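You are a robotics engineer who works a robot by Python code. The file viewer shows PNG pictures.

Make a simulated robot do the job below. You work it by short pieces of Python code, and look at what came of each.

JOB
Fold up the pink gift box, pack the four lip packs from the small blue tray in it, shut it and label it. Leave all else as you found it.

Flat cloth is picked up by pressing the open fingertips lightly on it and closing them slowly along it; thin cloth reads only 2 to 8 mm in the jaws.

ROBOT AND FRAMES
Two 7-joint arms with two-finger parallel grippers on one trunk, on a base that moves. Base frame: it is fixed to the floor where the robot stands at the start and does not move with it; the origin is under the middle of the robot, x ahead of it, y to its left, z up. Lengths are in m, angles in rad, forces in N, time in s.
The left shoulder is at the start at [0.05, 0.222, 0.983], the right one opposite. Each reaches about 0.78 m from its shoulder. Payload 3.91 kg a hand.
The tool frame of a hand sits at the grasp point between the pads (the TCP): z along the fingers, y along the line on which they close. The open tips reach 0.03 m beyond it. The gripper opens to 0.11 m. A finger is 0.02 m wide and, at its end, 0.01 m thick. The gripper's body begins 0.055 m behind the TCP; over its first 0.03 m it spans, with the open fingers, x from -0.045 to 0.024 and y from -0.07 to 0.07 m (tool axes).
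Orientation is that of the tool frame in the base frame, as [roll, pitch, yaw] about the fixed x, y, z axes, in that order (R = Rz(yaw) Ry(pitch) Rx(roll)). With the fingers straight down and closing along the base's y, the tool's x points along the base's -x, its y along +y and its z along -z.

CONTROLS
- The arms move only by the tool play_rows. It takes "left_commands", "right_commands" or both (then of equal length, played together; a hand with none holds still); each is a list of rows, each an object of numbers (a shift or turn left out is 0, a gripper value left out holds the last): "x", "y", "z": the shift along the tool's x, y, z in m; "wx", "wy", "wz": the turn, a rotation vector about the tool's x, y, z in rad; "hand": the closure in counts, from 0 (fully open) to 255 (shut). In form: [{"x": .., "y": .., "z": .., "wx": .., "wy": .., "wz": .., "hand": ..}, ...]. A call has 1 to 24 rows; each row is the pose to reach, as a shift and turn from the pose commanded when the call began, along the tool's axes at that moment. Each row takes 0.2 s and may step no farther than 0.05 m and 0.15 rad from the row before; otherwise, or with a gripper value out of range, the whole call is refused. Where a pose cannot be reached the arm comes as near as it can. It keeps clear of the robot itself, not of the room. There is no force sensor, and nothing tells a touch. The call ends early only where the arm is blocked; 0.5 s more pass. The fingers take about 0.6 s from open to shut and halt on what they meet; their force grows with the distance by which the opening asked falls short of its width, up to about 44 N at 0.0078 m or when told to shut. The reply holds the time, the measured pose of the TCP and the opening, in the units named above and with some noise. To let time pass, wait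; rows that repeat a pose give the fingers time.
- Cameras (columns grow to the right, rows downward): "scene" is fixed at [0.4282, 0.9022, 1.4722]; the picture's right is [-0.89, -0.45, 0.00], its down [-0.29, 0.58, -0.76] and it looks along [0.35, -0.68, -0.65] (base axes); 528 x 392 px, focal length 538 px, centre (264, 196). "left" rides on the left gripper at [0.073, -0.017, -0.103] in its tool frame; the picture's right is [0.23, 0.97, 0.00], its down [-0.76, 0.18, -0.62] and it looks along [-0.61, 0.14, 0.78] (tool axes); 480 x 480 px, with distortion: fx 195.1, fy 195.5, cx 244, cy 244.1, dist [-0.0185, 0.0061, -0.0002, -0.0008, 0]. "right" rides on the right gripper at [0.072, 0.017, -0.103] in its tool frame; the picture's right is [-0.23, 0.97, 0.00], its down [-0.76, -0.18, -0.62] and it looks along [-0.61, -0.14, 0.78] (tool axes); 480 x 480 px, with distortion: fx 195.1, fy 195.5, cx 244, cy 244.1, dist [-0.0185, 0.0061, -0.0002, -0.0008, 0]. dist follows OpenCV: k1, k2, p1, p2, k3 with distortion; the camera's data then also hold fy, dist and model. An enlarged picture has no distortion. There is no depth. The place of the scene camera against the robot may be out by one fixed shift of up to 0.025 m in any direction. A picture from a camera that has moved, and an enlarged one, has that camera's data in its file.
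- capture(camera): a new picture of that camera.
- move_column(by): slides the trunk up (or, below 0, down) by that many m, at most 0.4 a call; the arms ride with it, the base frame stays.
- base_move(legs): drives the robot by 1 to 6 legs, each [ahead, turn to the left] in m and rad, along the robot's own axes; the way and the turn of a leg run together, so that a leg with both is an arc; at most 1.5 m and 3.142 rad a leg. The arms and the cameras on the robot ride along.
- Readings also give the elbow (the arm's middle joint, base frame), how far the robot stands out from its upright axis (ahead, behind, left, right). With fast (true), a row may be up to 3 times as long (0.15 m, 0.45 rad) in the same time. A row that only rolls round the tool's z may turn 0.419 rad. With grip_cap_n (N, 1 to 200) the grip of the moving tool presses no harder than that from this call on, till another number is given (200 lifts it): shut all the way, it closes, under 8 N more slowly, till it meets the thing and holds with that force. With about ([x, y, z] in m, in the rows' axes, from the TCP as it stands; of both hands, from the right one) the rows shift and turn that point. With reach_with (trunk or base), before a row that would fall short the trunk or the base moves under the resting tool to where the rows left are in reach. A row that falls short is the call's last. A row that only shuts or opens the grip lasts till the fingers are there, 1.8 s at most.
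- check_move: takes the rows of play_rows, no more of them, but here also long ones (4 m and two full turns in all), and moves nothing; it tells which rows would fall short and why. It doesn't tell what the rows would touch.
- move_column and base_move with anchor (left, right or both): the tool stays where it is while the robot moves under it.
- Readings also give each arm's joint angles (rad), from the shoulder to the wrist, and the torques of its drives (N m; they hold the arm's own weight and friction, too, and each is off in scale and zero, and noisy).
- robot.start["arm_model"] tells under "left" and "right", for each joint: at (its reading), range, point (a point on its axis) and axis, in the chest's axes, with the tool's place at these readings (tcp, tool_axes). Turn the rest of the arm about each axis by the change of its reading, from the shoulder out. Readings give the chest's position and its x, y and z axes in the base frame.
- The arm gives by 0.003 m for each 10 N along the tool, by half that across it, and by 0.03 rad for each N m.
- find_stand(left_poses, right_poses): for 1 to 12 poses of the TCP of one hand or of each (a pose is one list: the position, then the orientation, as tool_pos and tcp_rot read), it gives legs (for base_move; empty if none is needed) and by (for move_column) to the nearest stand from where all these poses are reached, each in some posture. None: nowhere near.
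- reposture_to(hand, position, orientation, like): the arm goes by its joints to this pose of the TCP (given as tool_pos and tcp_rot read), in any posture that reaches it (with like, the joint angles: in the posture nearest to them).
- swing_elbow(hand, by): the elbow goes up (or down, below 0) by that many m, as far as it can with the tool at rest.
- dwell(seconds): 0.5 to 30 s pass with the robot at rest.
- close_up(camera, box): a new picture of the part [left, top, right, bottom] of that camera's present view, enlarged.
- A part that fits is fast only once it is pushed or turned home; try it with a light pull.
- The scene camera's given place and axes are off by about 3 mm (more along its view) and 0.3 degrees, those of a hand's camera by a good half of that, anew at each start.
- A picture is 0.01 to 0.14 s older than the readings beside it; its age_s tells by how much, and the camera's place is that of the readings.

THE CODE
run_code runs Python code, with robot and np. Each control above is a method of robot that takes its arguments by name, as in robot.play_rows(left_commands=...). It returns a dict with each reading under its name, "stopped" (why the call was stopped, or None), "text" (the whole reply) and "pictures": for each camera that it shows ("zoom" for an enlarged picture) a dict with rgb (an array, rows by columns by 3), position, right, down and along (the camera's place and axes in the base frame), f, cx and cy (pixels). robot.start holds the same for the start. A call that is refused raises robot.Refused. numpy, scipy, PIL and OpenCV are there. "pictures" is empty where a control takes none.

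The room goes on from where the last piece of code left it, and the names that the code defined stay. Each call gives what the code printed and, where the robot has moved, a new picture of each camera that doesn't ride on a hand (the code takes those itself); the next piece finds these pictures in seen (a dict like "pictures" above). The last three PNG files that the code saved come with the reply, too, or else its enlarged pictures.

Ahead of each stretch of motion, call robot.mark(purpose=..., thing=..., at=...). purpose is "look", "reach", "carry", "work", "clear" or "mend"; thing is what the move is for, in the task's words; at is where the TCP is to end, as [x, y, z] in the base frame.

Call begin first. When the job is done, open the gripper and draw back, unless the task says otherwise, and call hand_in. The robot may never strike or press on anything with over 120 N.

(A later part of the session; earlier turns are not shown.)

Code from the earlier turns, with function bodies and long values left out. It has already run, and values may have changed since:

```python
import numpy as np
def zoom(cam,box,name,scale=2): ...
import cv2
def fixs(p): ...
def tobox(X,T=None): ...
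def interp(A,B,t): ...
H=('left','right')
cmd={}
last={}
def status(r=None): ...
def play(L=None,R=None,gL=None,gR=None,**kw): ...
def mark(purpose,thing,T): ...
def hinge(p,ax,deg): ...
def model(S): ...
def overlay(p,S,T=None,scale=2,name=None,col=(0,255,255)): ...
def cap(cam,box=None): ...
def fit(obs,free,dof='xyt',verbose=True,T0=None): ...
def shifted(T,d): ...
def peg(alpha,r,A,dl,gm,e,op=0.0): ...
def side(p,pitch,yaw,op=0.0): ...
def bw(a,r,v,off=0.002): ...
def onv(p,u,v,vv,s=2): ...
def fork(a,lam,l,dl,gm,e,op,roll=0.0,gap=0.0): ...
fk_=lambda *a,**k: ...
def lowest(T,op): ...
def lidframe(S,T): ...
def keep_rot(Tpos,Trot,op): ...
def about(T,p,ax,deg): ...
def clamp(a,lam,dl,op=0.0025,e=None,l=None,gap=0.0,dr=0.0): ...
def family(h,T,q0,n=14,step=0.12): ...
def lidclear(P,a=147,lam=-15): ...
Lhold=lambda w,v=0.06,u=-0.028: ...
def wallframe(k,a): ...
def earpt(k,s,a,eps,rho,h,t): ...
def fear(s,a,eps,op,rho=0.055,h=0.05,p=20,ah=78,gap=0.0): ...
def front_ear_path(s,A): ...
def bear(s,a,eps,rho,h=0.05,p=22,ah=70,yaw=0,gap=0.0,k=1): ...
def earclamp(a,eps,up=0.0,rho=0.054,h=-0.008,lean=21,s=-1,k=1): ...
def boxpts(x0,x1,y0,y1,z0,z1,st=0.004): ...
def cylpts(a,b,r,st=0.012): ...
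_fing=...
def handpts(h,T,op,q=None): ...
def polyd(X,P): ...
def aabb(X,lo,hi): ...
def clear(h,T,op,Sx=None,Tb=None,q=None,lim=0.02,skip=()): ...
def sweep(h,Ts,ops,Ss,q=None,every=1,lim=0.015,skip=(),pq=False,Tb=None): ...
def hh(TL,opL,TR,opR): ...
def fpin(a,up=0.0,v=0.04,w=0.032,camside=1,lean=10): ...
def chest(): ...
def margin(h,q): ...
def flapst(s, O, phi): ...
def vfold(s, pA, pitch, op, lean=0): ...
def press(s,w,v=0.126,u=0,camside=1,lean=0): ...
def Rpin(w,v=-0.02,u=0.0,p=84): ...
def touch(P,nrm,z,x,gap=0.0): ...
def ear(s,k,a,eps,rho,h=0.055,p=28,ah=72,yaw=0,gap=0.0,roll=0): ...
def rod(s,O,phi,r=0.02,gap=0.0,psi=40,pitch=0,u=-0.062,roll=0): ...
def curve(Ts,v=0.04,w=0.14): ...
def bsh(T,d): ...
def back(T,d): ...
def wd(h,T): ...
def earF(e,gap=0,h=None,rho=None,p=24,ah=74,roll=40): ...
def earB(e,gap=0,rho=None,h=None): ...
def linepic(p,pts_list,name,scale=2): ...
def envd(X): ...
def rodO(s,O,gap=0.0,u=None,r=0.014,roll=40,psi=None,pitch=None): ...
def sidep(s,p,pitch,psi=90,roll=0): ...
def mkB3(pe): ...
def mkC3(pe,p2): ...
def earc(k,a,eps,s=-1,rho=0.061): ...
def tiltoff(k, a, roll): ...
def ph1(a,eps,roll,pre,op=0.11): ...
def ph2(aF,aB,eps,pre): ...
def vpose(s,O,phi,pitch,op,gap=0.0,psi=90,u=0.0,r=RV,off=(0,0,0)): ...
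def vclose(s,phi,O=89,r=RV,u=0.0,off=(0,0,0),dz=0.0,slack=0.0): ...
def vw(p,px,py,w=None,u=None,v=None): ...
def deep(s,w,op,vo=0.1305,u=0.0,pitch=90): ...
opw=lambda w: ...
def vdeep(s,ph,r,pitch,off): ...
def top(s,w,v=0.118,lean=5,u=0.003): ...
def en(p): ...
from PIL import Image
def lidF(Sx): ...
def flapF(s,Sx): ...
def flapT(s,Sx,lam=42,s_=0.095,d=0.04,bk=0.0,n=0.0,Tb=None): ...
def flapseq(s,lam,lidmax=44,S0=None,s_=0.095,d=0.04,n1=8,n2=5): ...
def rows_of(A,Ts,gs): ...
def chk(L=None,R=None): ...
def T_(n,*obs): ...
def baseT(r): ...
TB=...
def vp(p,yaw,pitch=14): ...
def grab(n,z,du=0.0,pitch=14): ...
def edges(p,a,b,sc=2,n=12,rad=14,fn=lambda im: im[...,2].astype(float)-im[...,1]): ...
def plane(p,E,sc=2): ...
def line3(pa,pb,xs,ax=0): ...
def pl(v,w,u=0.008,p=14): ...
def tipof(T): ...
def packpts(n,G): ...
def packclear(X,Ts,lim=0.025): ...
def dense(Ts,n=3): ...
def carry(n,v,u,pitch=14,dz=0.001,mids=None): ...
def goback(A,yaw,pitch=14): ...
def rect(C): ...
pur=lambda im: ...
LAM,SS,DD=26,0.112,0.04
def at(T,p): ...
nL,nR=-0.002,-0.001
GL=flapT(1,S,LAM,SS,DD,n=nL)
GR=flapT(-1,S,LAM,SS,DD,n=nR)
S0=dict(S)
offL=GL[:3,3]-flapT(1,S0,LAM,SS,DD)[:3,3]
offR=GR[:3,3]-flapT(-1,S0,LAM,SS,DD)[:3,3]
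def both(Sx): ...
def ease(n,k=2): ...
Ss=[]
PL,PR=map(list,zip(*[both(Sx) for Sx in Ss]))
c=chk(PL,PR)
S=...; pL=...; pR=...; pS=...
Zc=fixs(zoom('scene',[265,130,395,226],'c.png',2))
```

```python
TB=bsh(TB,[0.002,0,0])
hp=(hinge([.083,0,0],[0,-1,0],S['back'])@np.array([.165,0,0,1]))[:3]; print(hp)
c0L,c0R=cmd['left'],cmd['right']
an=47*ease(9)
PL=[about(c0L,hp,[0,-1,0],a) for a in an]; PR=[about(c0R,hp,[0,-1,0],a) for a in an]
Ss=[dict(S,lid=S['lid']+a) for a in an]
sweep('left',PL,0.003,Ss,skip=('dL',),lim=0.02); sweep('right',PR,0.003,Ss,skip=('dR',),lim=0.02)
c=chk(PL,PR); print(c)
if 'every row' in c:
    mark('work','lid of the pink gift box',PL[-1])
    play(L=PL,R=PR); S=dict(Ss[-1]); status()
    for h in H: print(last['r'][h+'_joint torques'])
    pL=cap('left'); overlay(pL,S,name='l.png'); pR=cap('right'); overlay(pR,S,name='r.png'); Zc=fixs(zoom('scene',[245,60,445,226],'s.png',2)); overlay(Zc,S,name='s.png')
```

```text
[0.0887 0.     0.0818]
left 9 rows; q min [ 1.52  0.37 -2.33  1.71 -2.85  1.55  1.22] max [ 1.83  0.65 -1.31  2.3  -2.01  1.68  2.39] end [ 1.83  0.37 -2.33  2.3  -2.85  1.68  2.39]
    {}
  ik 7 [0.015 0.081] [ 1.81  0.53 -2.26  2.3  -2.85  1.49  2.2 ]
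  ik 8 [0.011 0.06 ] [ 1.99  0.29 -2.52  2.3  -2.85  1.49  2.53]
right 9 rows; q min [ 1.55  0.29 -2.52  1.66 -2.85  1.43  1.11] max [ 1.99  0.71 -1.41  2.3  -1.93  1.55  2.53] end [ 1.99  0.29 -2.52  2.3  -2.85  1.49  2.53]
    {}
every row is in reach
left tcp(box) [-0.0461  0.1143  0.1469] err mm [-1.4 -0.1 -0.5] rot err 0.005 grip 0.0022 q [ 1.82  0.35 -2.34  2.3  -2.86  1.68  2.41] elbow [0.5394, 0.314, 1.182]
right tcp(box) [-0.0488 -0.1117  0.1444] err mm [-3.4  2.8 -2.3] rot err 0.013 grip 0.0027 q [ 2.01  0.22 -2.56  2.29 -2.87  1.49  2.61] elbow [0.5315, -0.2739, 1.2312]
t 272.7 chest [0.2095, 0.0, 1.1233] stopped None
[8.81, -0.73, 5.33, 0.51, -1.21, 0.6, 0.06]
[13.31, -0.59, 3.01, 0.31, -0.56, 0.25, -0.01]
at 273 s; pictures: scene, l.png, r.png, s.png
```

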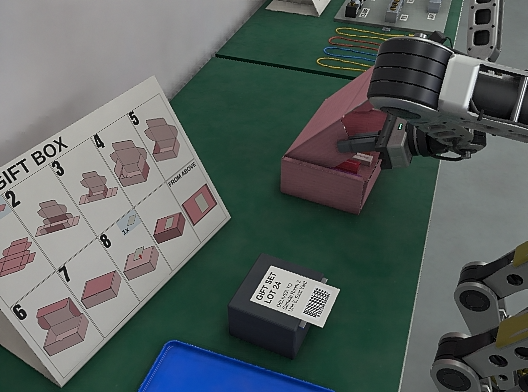

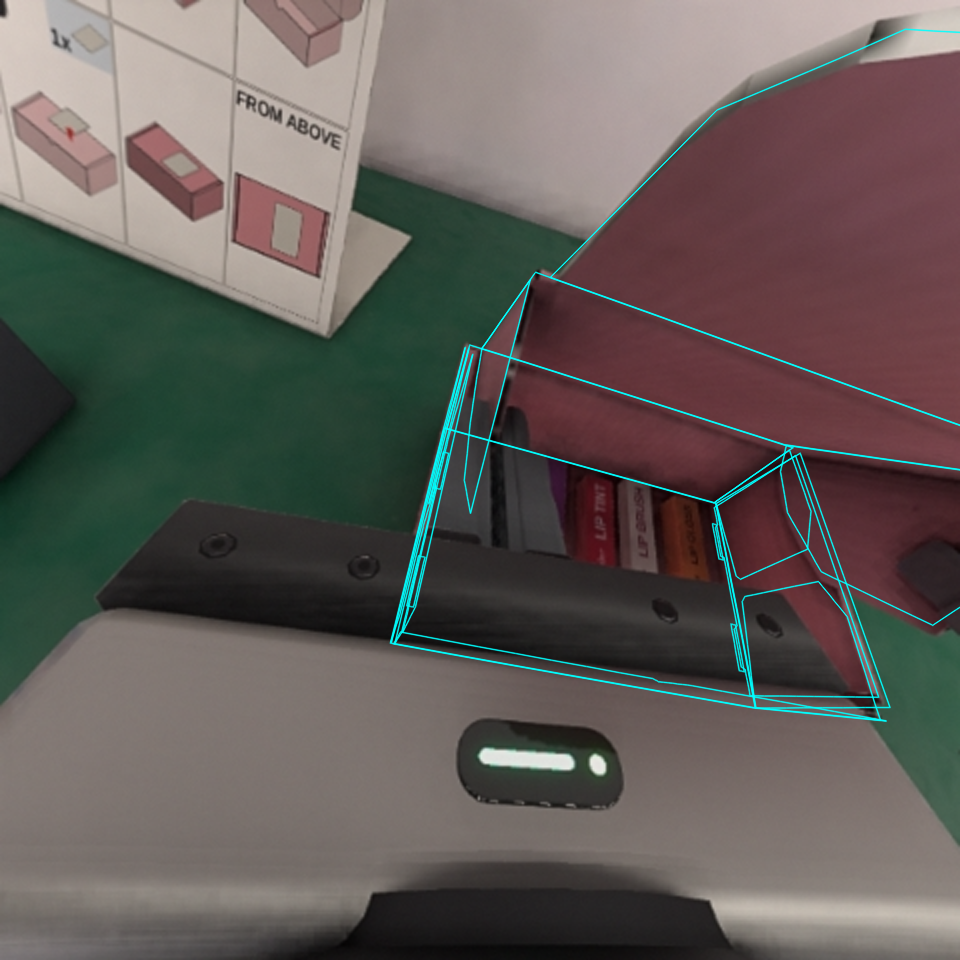

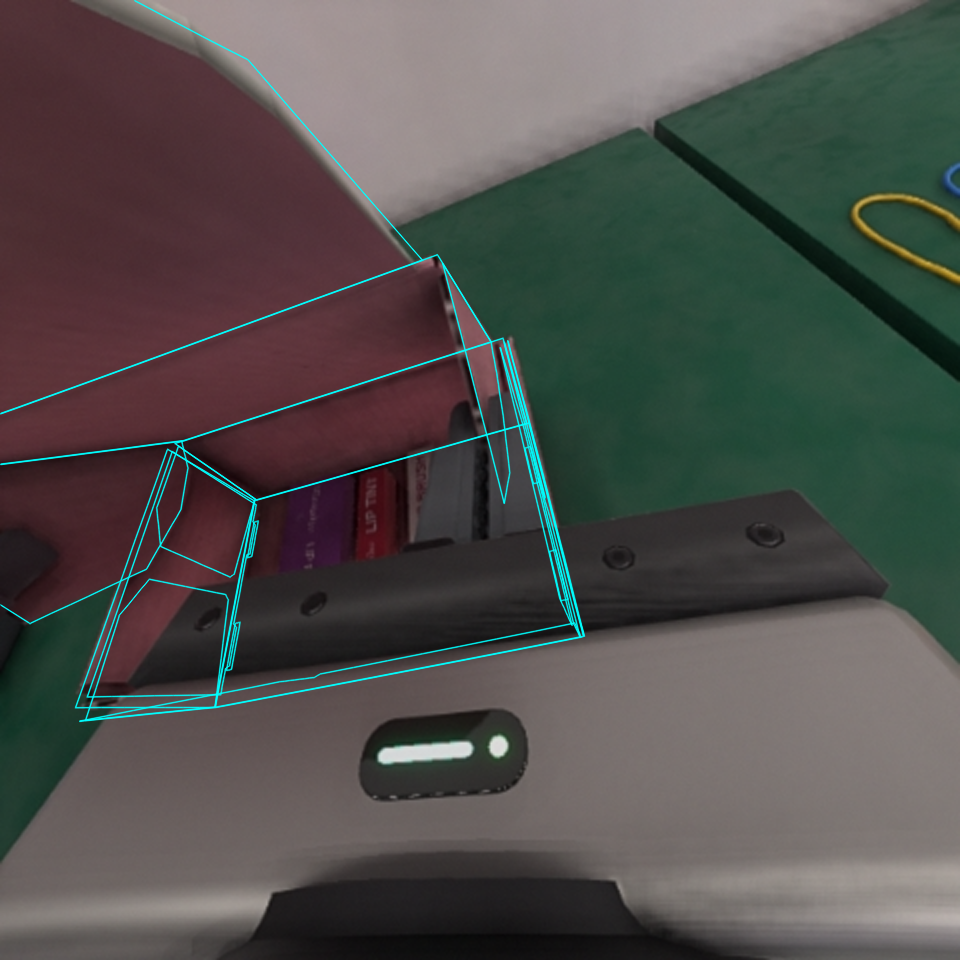

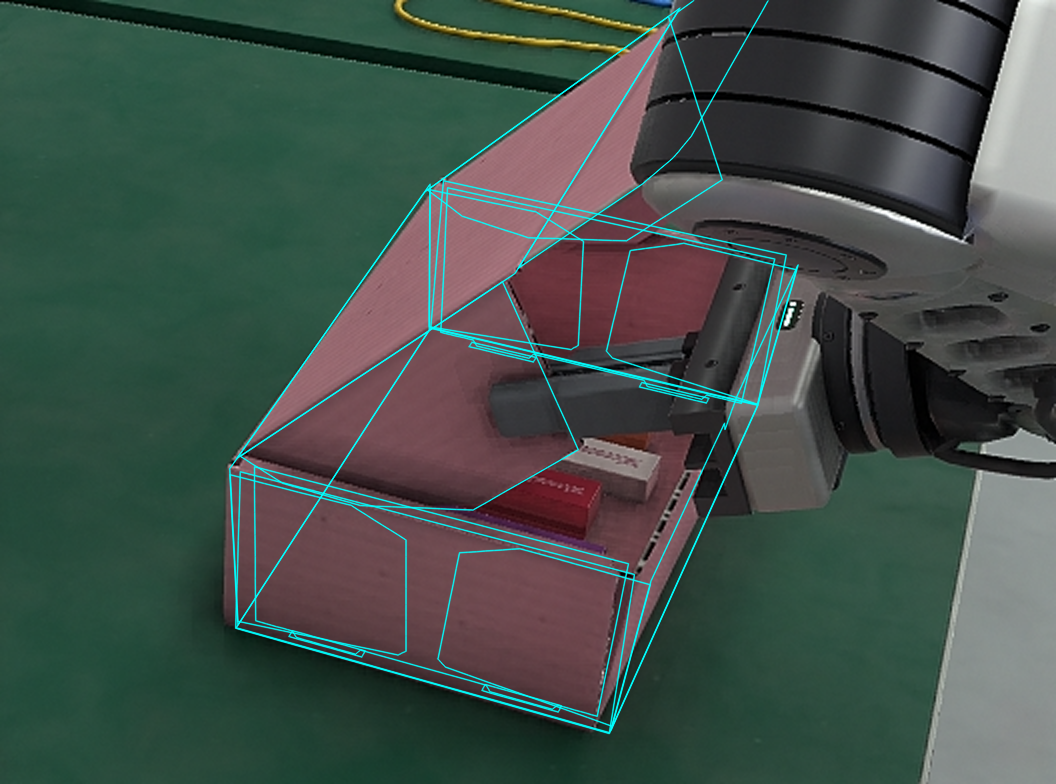

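```python
Zb1=zoom('left',[100,65,185,150],'a.png',2); Zb2=zoom('left',[0,0,130,130],'b.png',2); Zb3=fixs(zoom('scene',[165,170,240,240],'c.png',2))
```

```text
at 273 s; pictures: a.png, b.png, c.png
```

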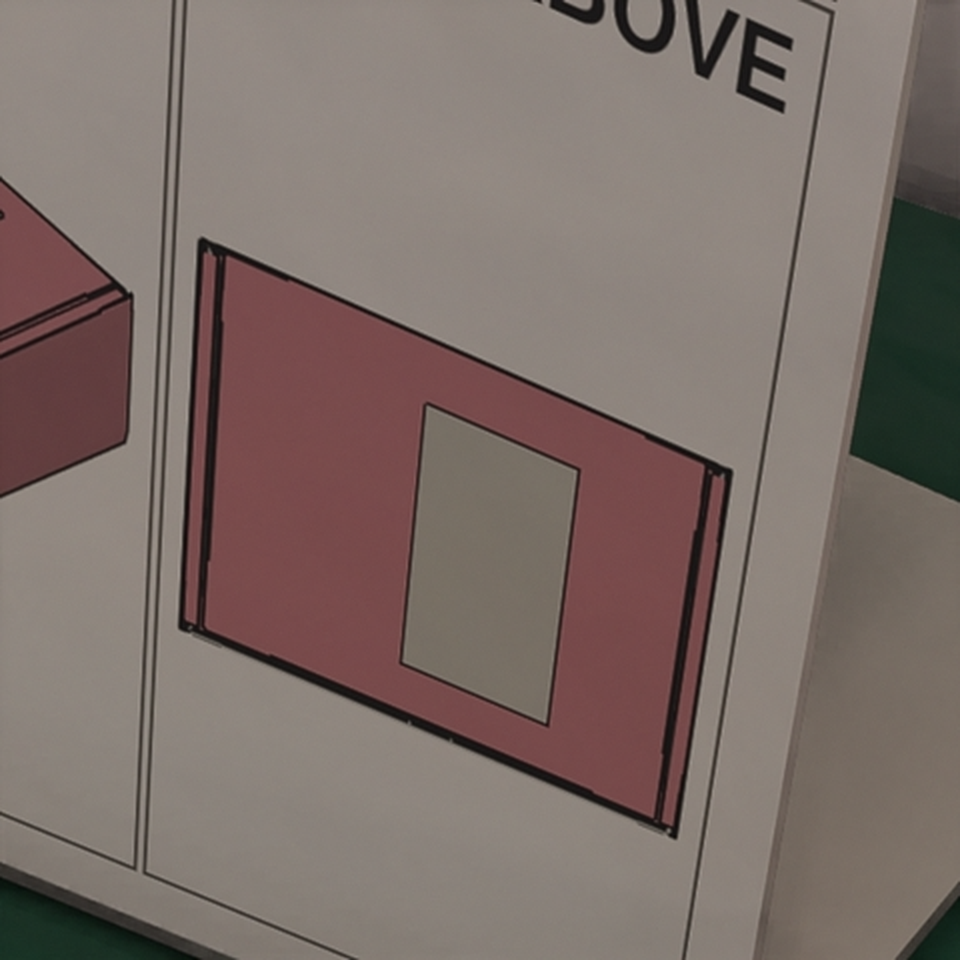

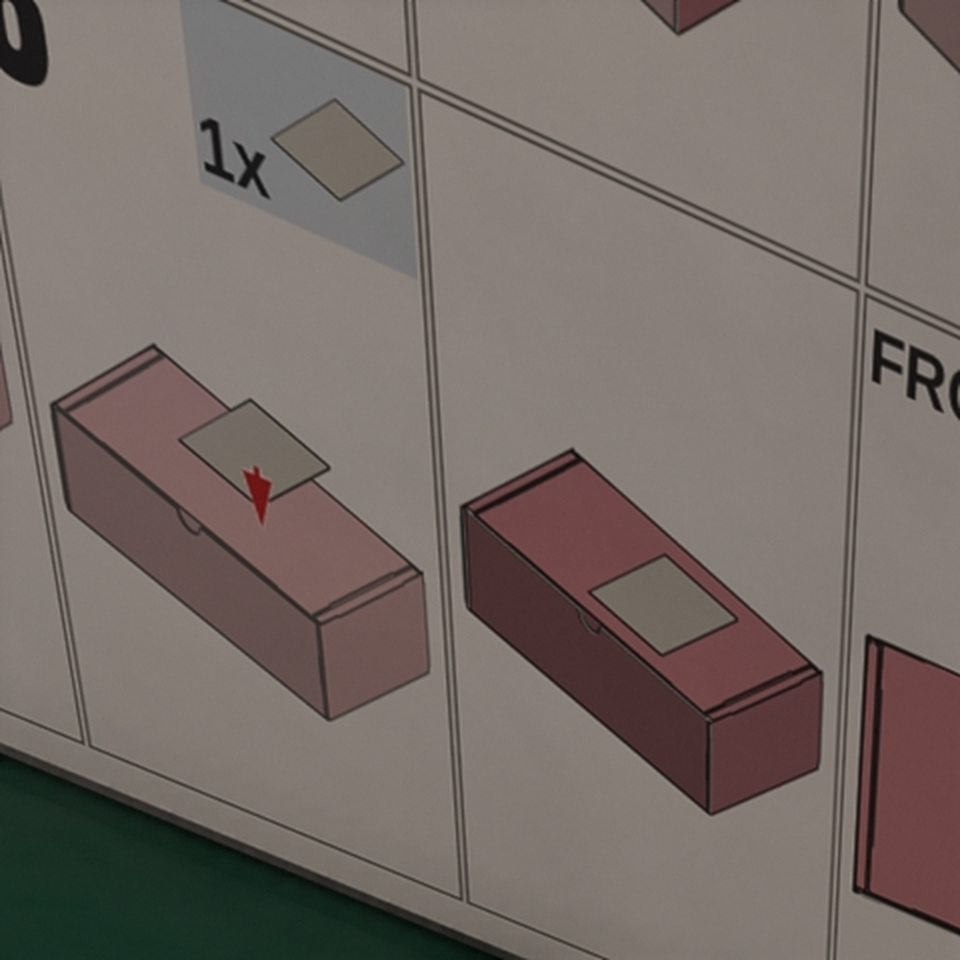

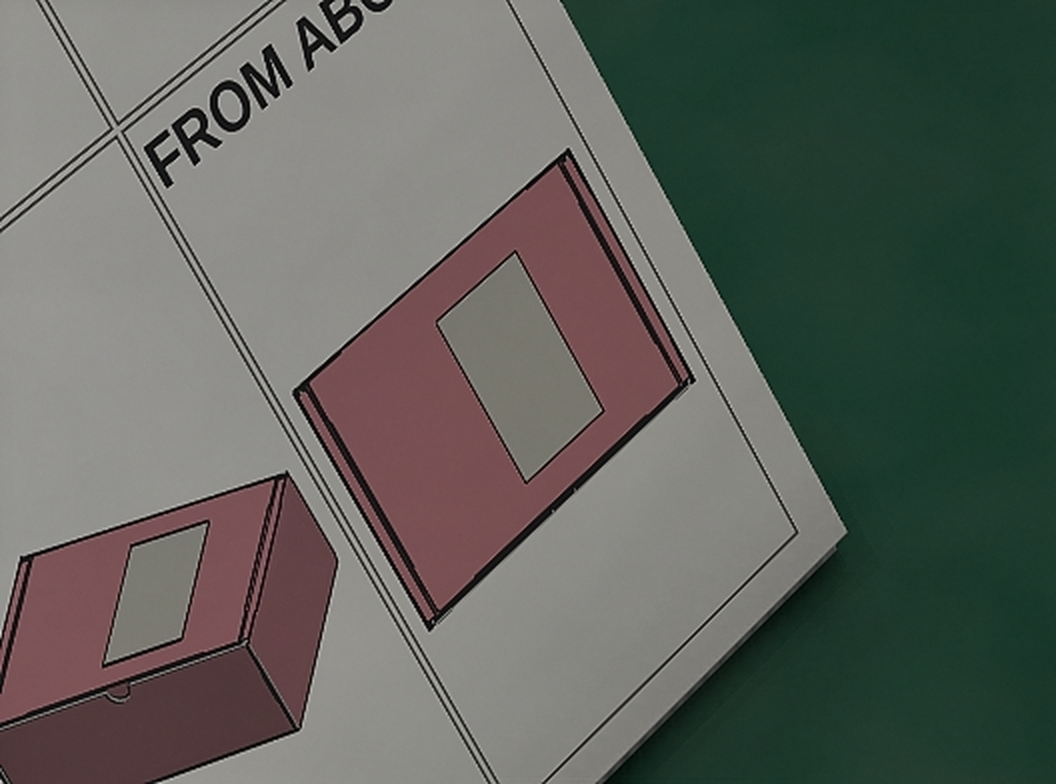

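```python
dst=np.float32([[0.0845,0.130],[0.0845,-0.130],[-0.0845,-0.130],[-0.0845,0.130]])
for src,lab in ((np.float32([[203,239],[731,472],[676,836],[181,628]]),[[427,403],[580,469],[548,726],[401,662]]),(np.float32([[295,392],[570,150],[694,380],[430,629]]),[[437,322],[516,251],[604,411],[526,483]])):
    Hm=cv2.getPerspectiveTransform(src,dst); Lq=cv2.perspectiveTransform(np.float32([lab]),Hm)[0]; print(np.round(Lq,4).tolist(),'centre',np.round(Lq.mean(0),4))
c0L,c0R=cmd['left'],cmd['right']
PL=[c0L,back(c0L,0.012),bsh(back(c0L,0.034),[0,0.003,0])]; PR=[c0R,back(c0R,0.012),bsh(back(c0R,0.034),[0,-0.003,0])]
PL=[bsh(T,[0,0.002,0]) for T in PL]; PR=[bsh(T,[0,-0.003,0]) for T in PR]
c=chk(PL,PR); print(c)
if 'every row' in c:
    mark('clear','lid flaps of the pink gift box',PL[-1])
    play(L=PL,R=PR,gL={0:0.02},gR={0:0.02},grip_cap_n=200); status()
    pL=cap('left'); overlay(pL,S,name='l.png'); pR=cap('right'); overlay(pR,S,name='r.png'); Zc=fixs(zoom('scene',[245,60,445,226],'s.png',2)); overlay(Zc,S,name='s.png')
```

```text
[[0.05810000002384186, 0.01850000023841858], [0.05849999934434891, -0.05790000036358833], [-0.05869999900460243, -0.05790000036358833], [-0.05790000036358833, 0.01899999938905239]] centre [-0.     -0.0196]
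[[0.05820000171661377, 0.018300000578165054], [0.05860000103712082, -0.05770000070333481], [-0.05820000171661377, -0.057999998331069946], [-0.05779999867081642, 0.01860000006854534]] centre [ 0.0002 -0.0197]
right hand would fall short: row 1 (row 1: joint 3, 5 at its end (1 is at the shoulder); short by 0.005 m and 0.017 rad; another posture of the arm re
at 273 s; pictures: scene
```

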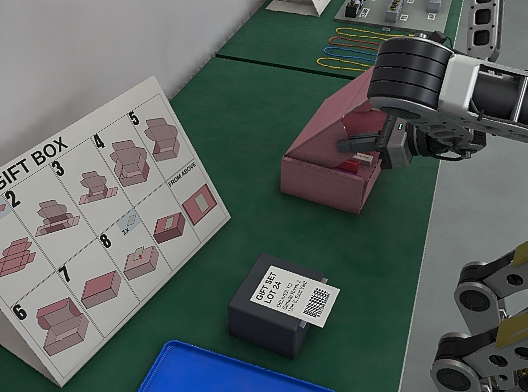

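```python
def steeper(T,deg): 
    return hinge(tipof(T),TB[:3,1],deg)@T
PL=[c0L,back(c0L,0.012),bsh(back(c0L,0.034),[0,0.004,0])]
PR=[c0R,back(c0R,0.012),bsh(steeper(back(c0R,0.034),4),[0,-0.002,0])]
print(np.round(tobox(PR[-1][:3,3]+PR[-1][:3,2])-tobox(PR[-1][:3,3]),3),np.round(tobox(c0R[:3,3]+c0R[:3,2])-tobox(c0R[:3,3]),3))
c=chk(PL,PR); print(c)
if 'every row' in c:
    mark('clear','lid flaps of the pink gift box',PL[-1])
    play(L=PL,R=PR,gL={0:0.02},gR={0:0.02},grip_cap_n=200); status()
    pL=cap('left'); overlay(pL,S,name='l.png'); pR=cap('right'); overlay(pR,S,name='r.png'); Zc=fixs(zoom('scene',[245,60,445,226],'s.png',2)); overlay(Zc,S,name='s.png')
```

```text
[ 0.905 -0.031 -0.425] [ 0.932 -0.031 -0.36 ]
every row is in reach
left tcp(box) [-0.0784  0.1192  0.1594] err mm [-2.   1.9 -0.2] rot err 0.007 grip 0.0203 q [ 1.84  0.35 -2.33  2.42 -2.83  1.79  2.44] elbow [0.5418, 0.309, 1.1831]
right tcp(box) [-0.0775 -0.1132  0.159 ] err mm [-1.3  2.2 -1.9] rot err 0.01 grip 0.0196 q [ 2.05  0.29 -2.49  2.42 -2.8   1.51  2.53] elbow [0.5213, -0.3003, 1.2407]
t 274.0 chest [0.2116, -0.0005, 1.12] stopped None
at 274 s; pictures: scene, l.png, r.png, s.png
```

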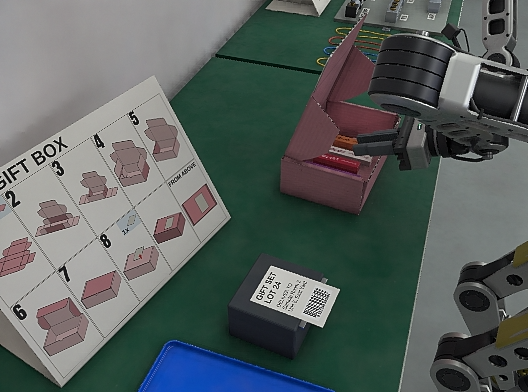

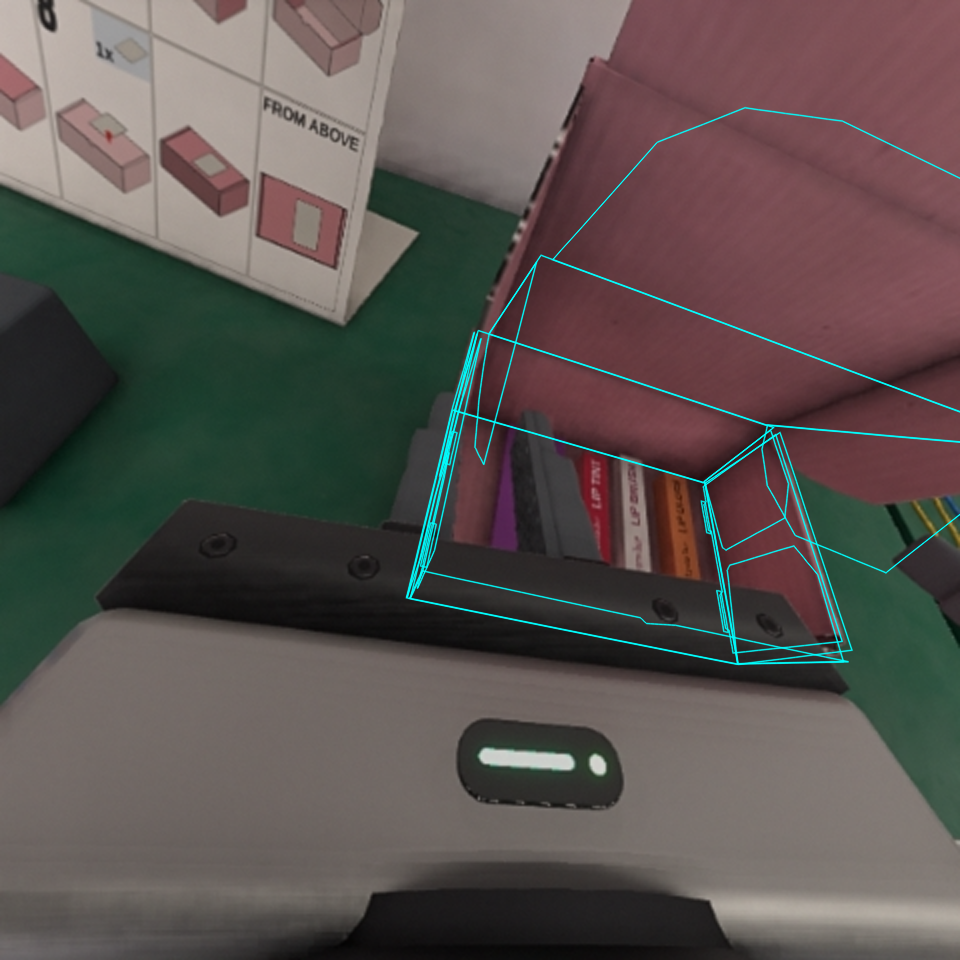

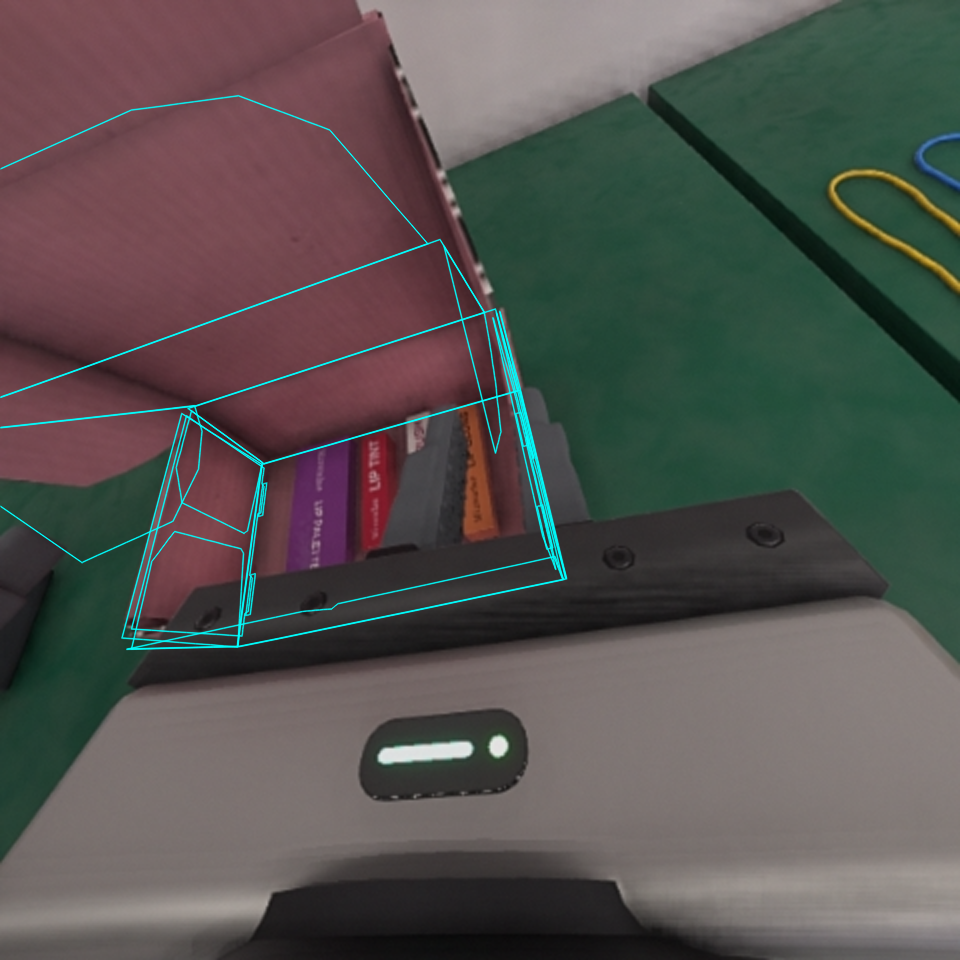

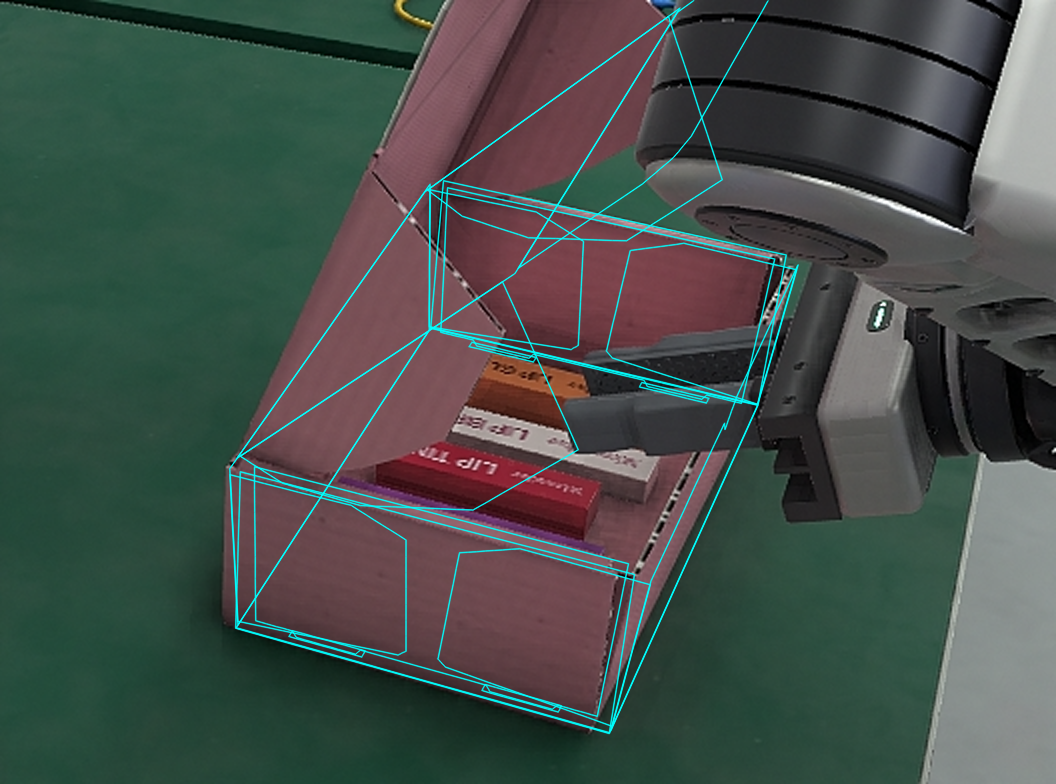

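```python
obs=[(Zc,('dL',5),373,171),(Zc,('dL',4),504,333),(Zc,('floor',2),223,621),(Zc,('floor',1),594,730),(Zc,('back',2),230,464),(Zc,('front',5),636,575),
(pL,('lid',2),594,60),(pR,('lid',1),381,14),(pR,('dL',2),88,486),(pL,('dR',2),884,503),(pL,('lid',0),768,429),(pR,('lid',3),193,409)]
M=model(S); print({k:np.round(M[k],3).tolist() for k in ('floor','back','lid','front')})
S['lid']=23
Tn,Sn=fit(obs,['lid','back','dL','dR'],'xyt')
Za=zoom('left',[205,110,295,200],'a.png',2); Zb=zoom('right',[205,110,295,200],'b.png',2); Zd=fixs(zoom('scene',[270,125,350,184],'c.png',2))
```

```text
{'floor': [[-0.083, -0.128, 0.0], [-0.083, 0.128, 0.0], [0.083, 0.128, 0.0], [0.083, -0.128, 0.0]], 'back': [[0.083, -0.126, 0.0], [0.089, -0.126, 0.082], [0.089, 0.126, 0.082], [0.083, 0.126, 0.0]], 'lid': [[0.089, -0.118, 0.082], [-0.02, -0.118, 0.199], [-0.02, 0.118, 0.199], [0.089, 0.118, 0.082]], 'front': [[-0.083, -0.126, 0.0], [-0.089, -0.126, 0.081], [-0.089, -0.01, 0.081], [-0.089, 0.0, 0.071], [-0.089, 0.01, 0.081], [-0.089, 0.126, 0.081], [-0.083, 0.126, 0.0]]}
{'x': np.float64(5.0), 'y': np.float64(-0.3), 't': np.float64(-0.5)} {'lid': np.float64(13.5), 'back': np.float64(93.8), 'dL': np.float64(76.5), 'dR': np.float64(34.0)} res mm [ 0.2  2.1  0.5  0.6  5.3  0.9  1.5  0.9 34.4 34.1  2.   1.8]
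centre [0.707  0.0001 0.783 ] yaw 2.518191956607029
at 274 s; pictures: a.png, b.png, c.png
```

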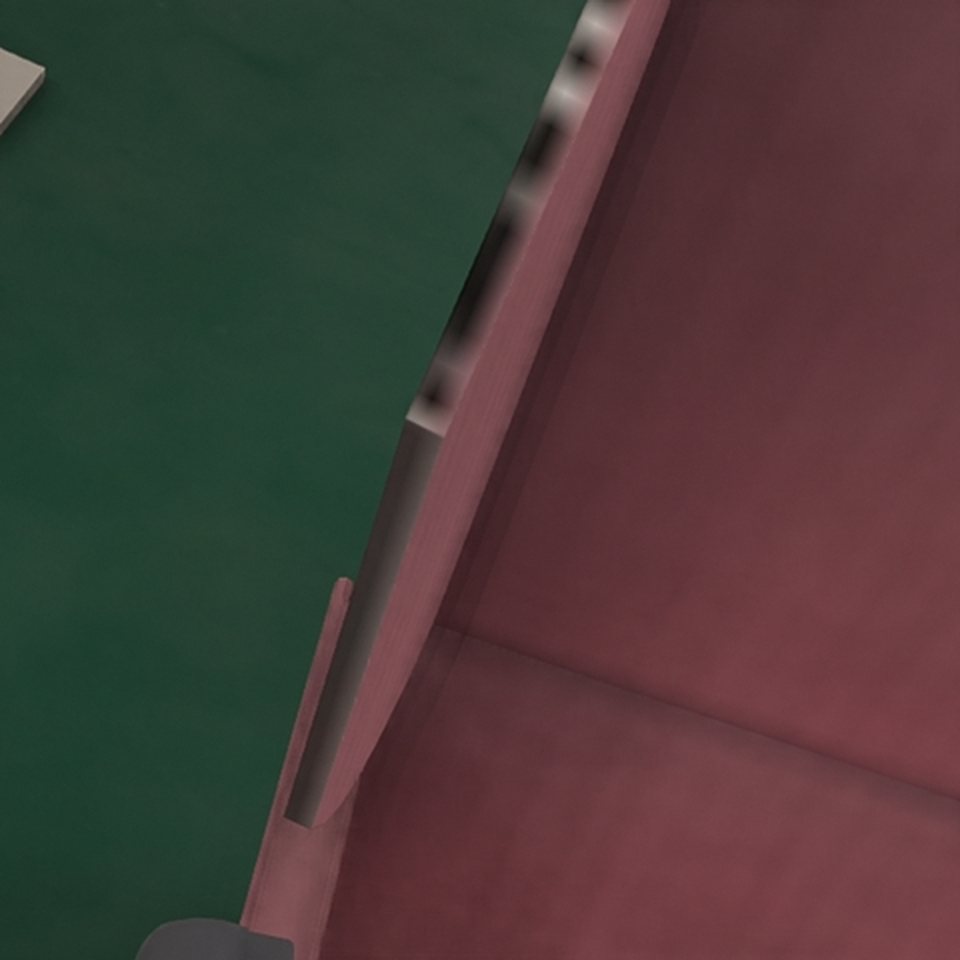

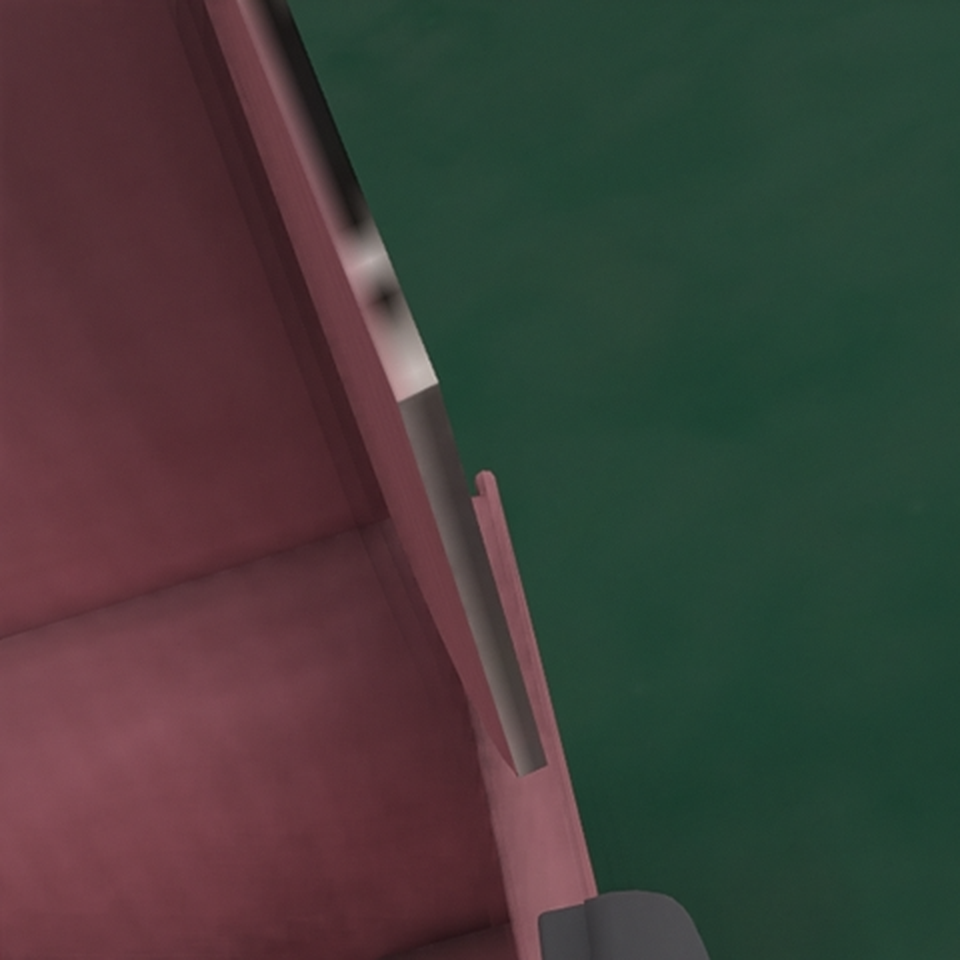

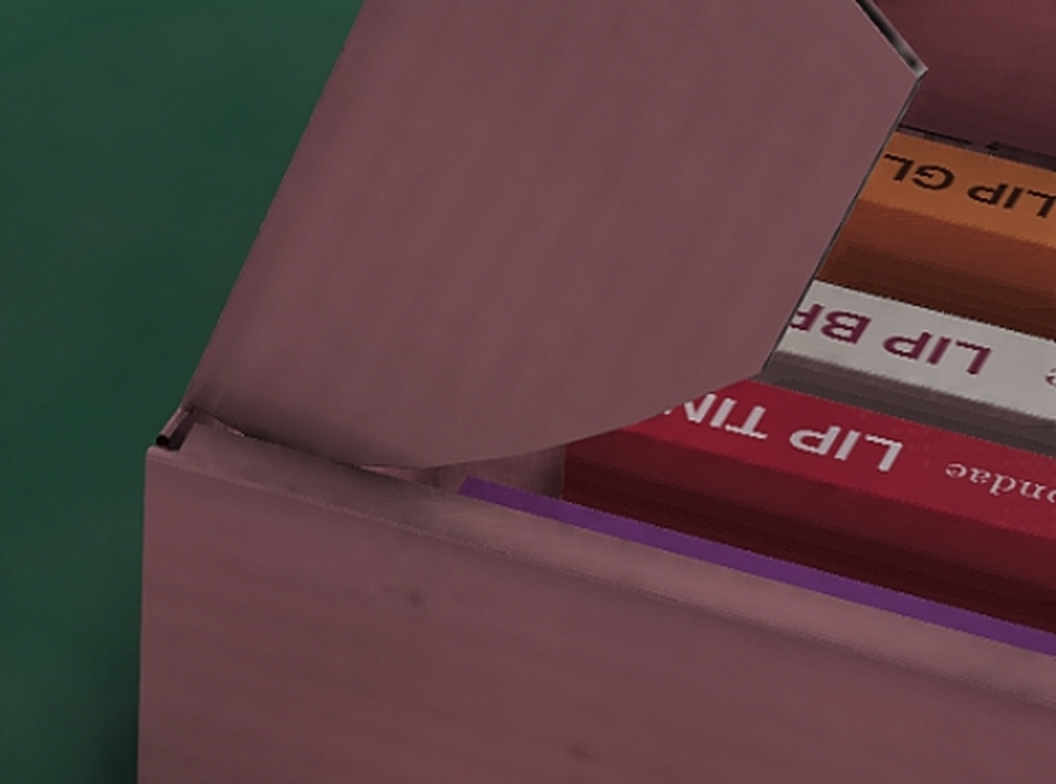

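```python
obs=[(Zc,('dL',5),373,171),(Zc,('dL',4),504,333),(Zc,('floor',1),596,728),(Zc,('oL',2),230,464),(Zc,('front',5),636,575),(Zd,('dL',4),924,72),(Zd,('dL',3),765,372),(Zd,('oL',2),152,447),(Zd,('back',2),163,441),
(pL,('lid',2),594,60),(pR,('lid',1),381,14),(pR,('dL',3),88,486),(pL,('dR',3),884,503),(pL,('lid',0),768,429),(pR,('lid',3),193,409),(Za,('dL',4),425,427),(Za,('dL',3),298,822),(Za,('oL',2),343,580),(Zb,('dR',4),418,392),(Zb,('dR',3),533,770),(Zb,('oR',2),485,474)]
S.update(lid=18,back=89,dL=85,dR=85)
Tn,Sn=fit(obs,['lid','back','dL','dR','front'],'xyt')
overlay(pL,Sn,Tn,name='l.png'); overlay(pR,Sn,Tn,name='r.png'); overlay(Zc,Sn,Tn,name='s.png'); print(_fing.min(0),_fing.max(0)); print(np.unique(np.round(np.array([[z,_fing[np.abs(_fing[:,2]-z)<1e-4,1].max()] for z in np.unique(_fing[:,2])]),4),axis=0).tolist())
```

```text
{'x': np.float64(3.7), 'y': np.float64(-0.5), 't': np.float64(-0.6)} {'lid': np.float64(17.7), 'back': np.float64(90.5), 'dL': np.float64(81.4), 'dR': np.float64(82.1), 'front': np.float64(86.1)} res mm [1.5 0.2 0.6 0.9 0.8 0.3 0.2 0.5 1.1 1.1 0.9 1.8 3.  0.3 3.7 0.4 0.5 1.5 0.4 0.2 0.8]
centre [ 0.7057 -0.0003  0.783 ] yaw 2.364523183891168
[-0.012  0.    -0.055] [0.012 0.021 0.03 ]
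[[-0.055, 0.021], [-0.0511, 0.021], [-0.0472, 0.021], [-0.0433, 0.021], [-0.0394, 0.021], [-0.0356, 0.021], [-0.0317, 0.021], [-0.0278, 0.021], [-0.0239, 0.021], [-0.02, 0.021], [-0.0171, 0.016], [-0.0142, 0.016], [-0.0113, 0.016], [-0.0084, 0.016], [-0.0055, 0.016], [-0.0025, 0.016], [0.0004, 0.016], [0.0033, 0.016], [0.0062, 0.016], [0.0091, 0.016], [0.012, 0.016], [0.014, 0.01], [0.016, 0.01], [0.018, 0.01], [0.02, 0.01], [0.022, 0.01], [0.024, 0.01], [0.026, 0.01], [0.028, 0.01], [0.03, 0.01]]
at 274 s; pictures: l.png, r.png, s.png
```

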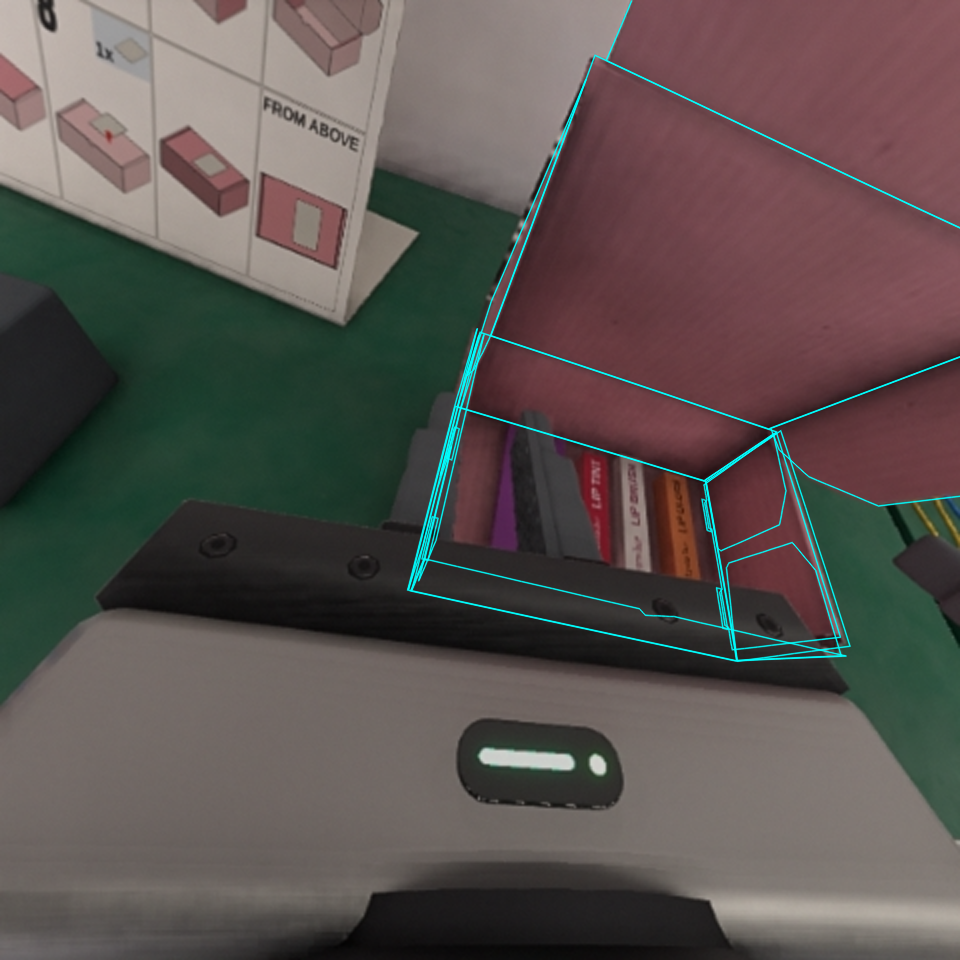

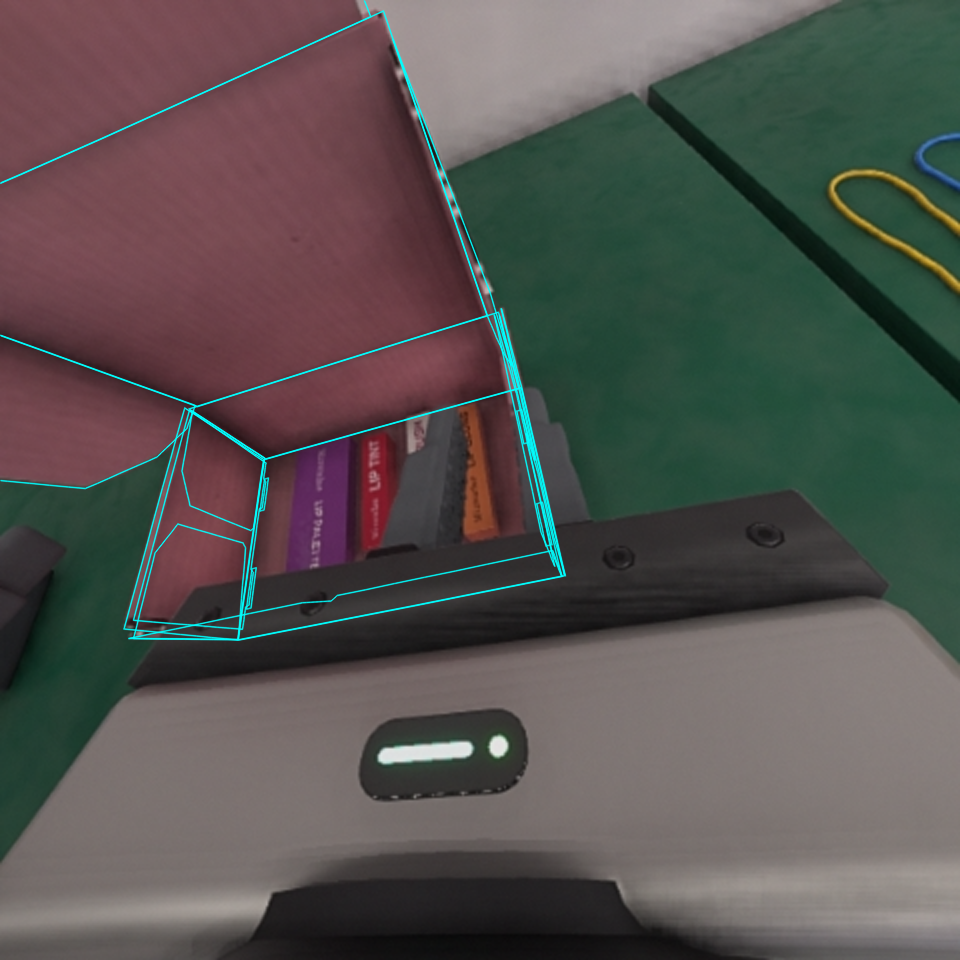

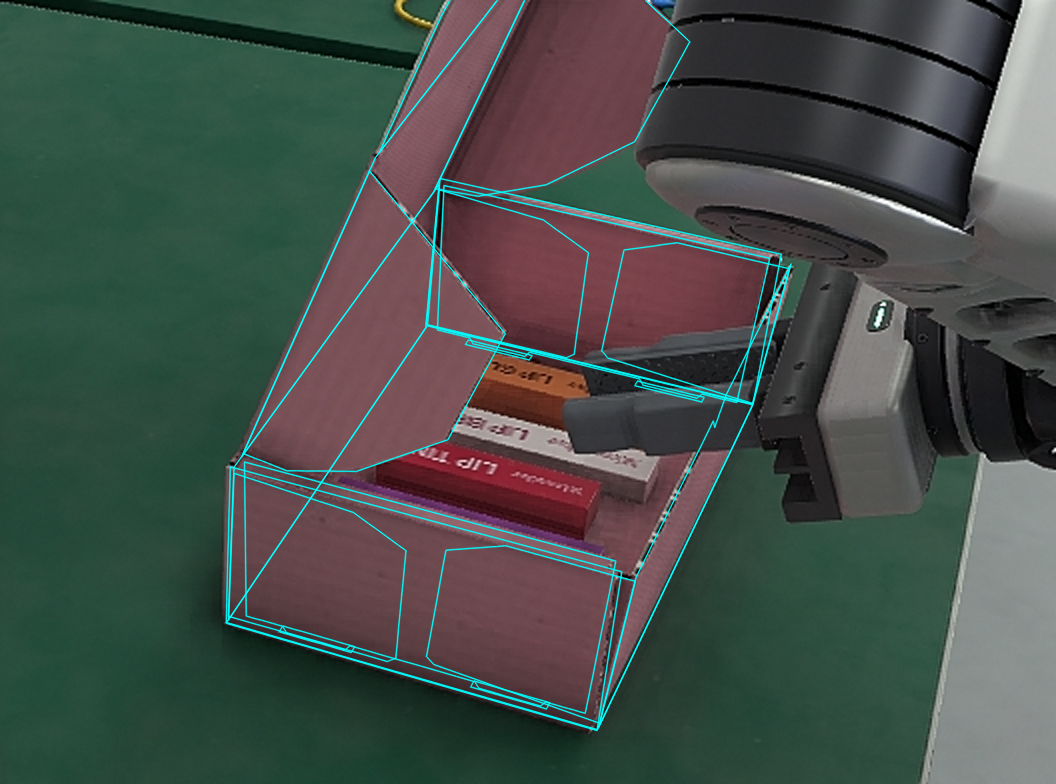

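```python
TB=Tn.copy(); S=dict(Sn)
def enh(p,name,g=1.6):
    a=p['rgb'].astype(float); a=(a-a.min())/(np.percentile(a,99.5)-a.min()); Image.fromarray((np.clip(a,0,1)**(1/1.1)*255).astype(np.uint8)).resize((a.shape[1]*2,a.shape[0]*2),Image.LANCZOS).save(name)
Ze=cap('left',[365,195,445,275]); enh(Ze,'a.png'); Zf=cap('right',[35,185,115,265]); enh(Zf,'b.png'); Zg=cap('scene',[276,144,320,177]); enh(Zg,'c.png')
```

```text
at 274 s; pictures: a.png, b.png, c.png
```

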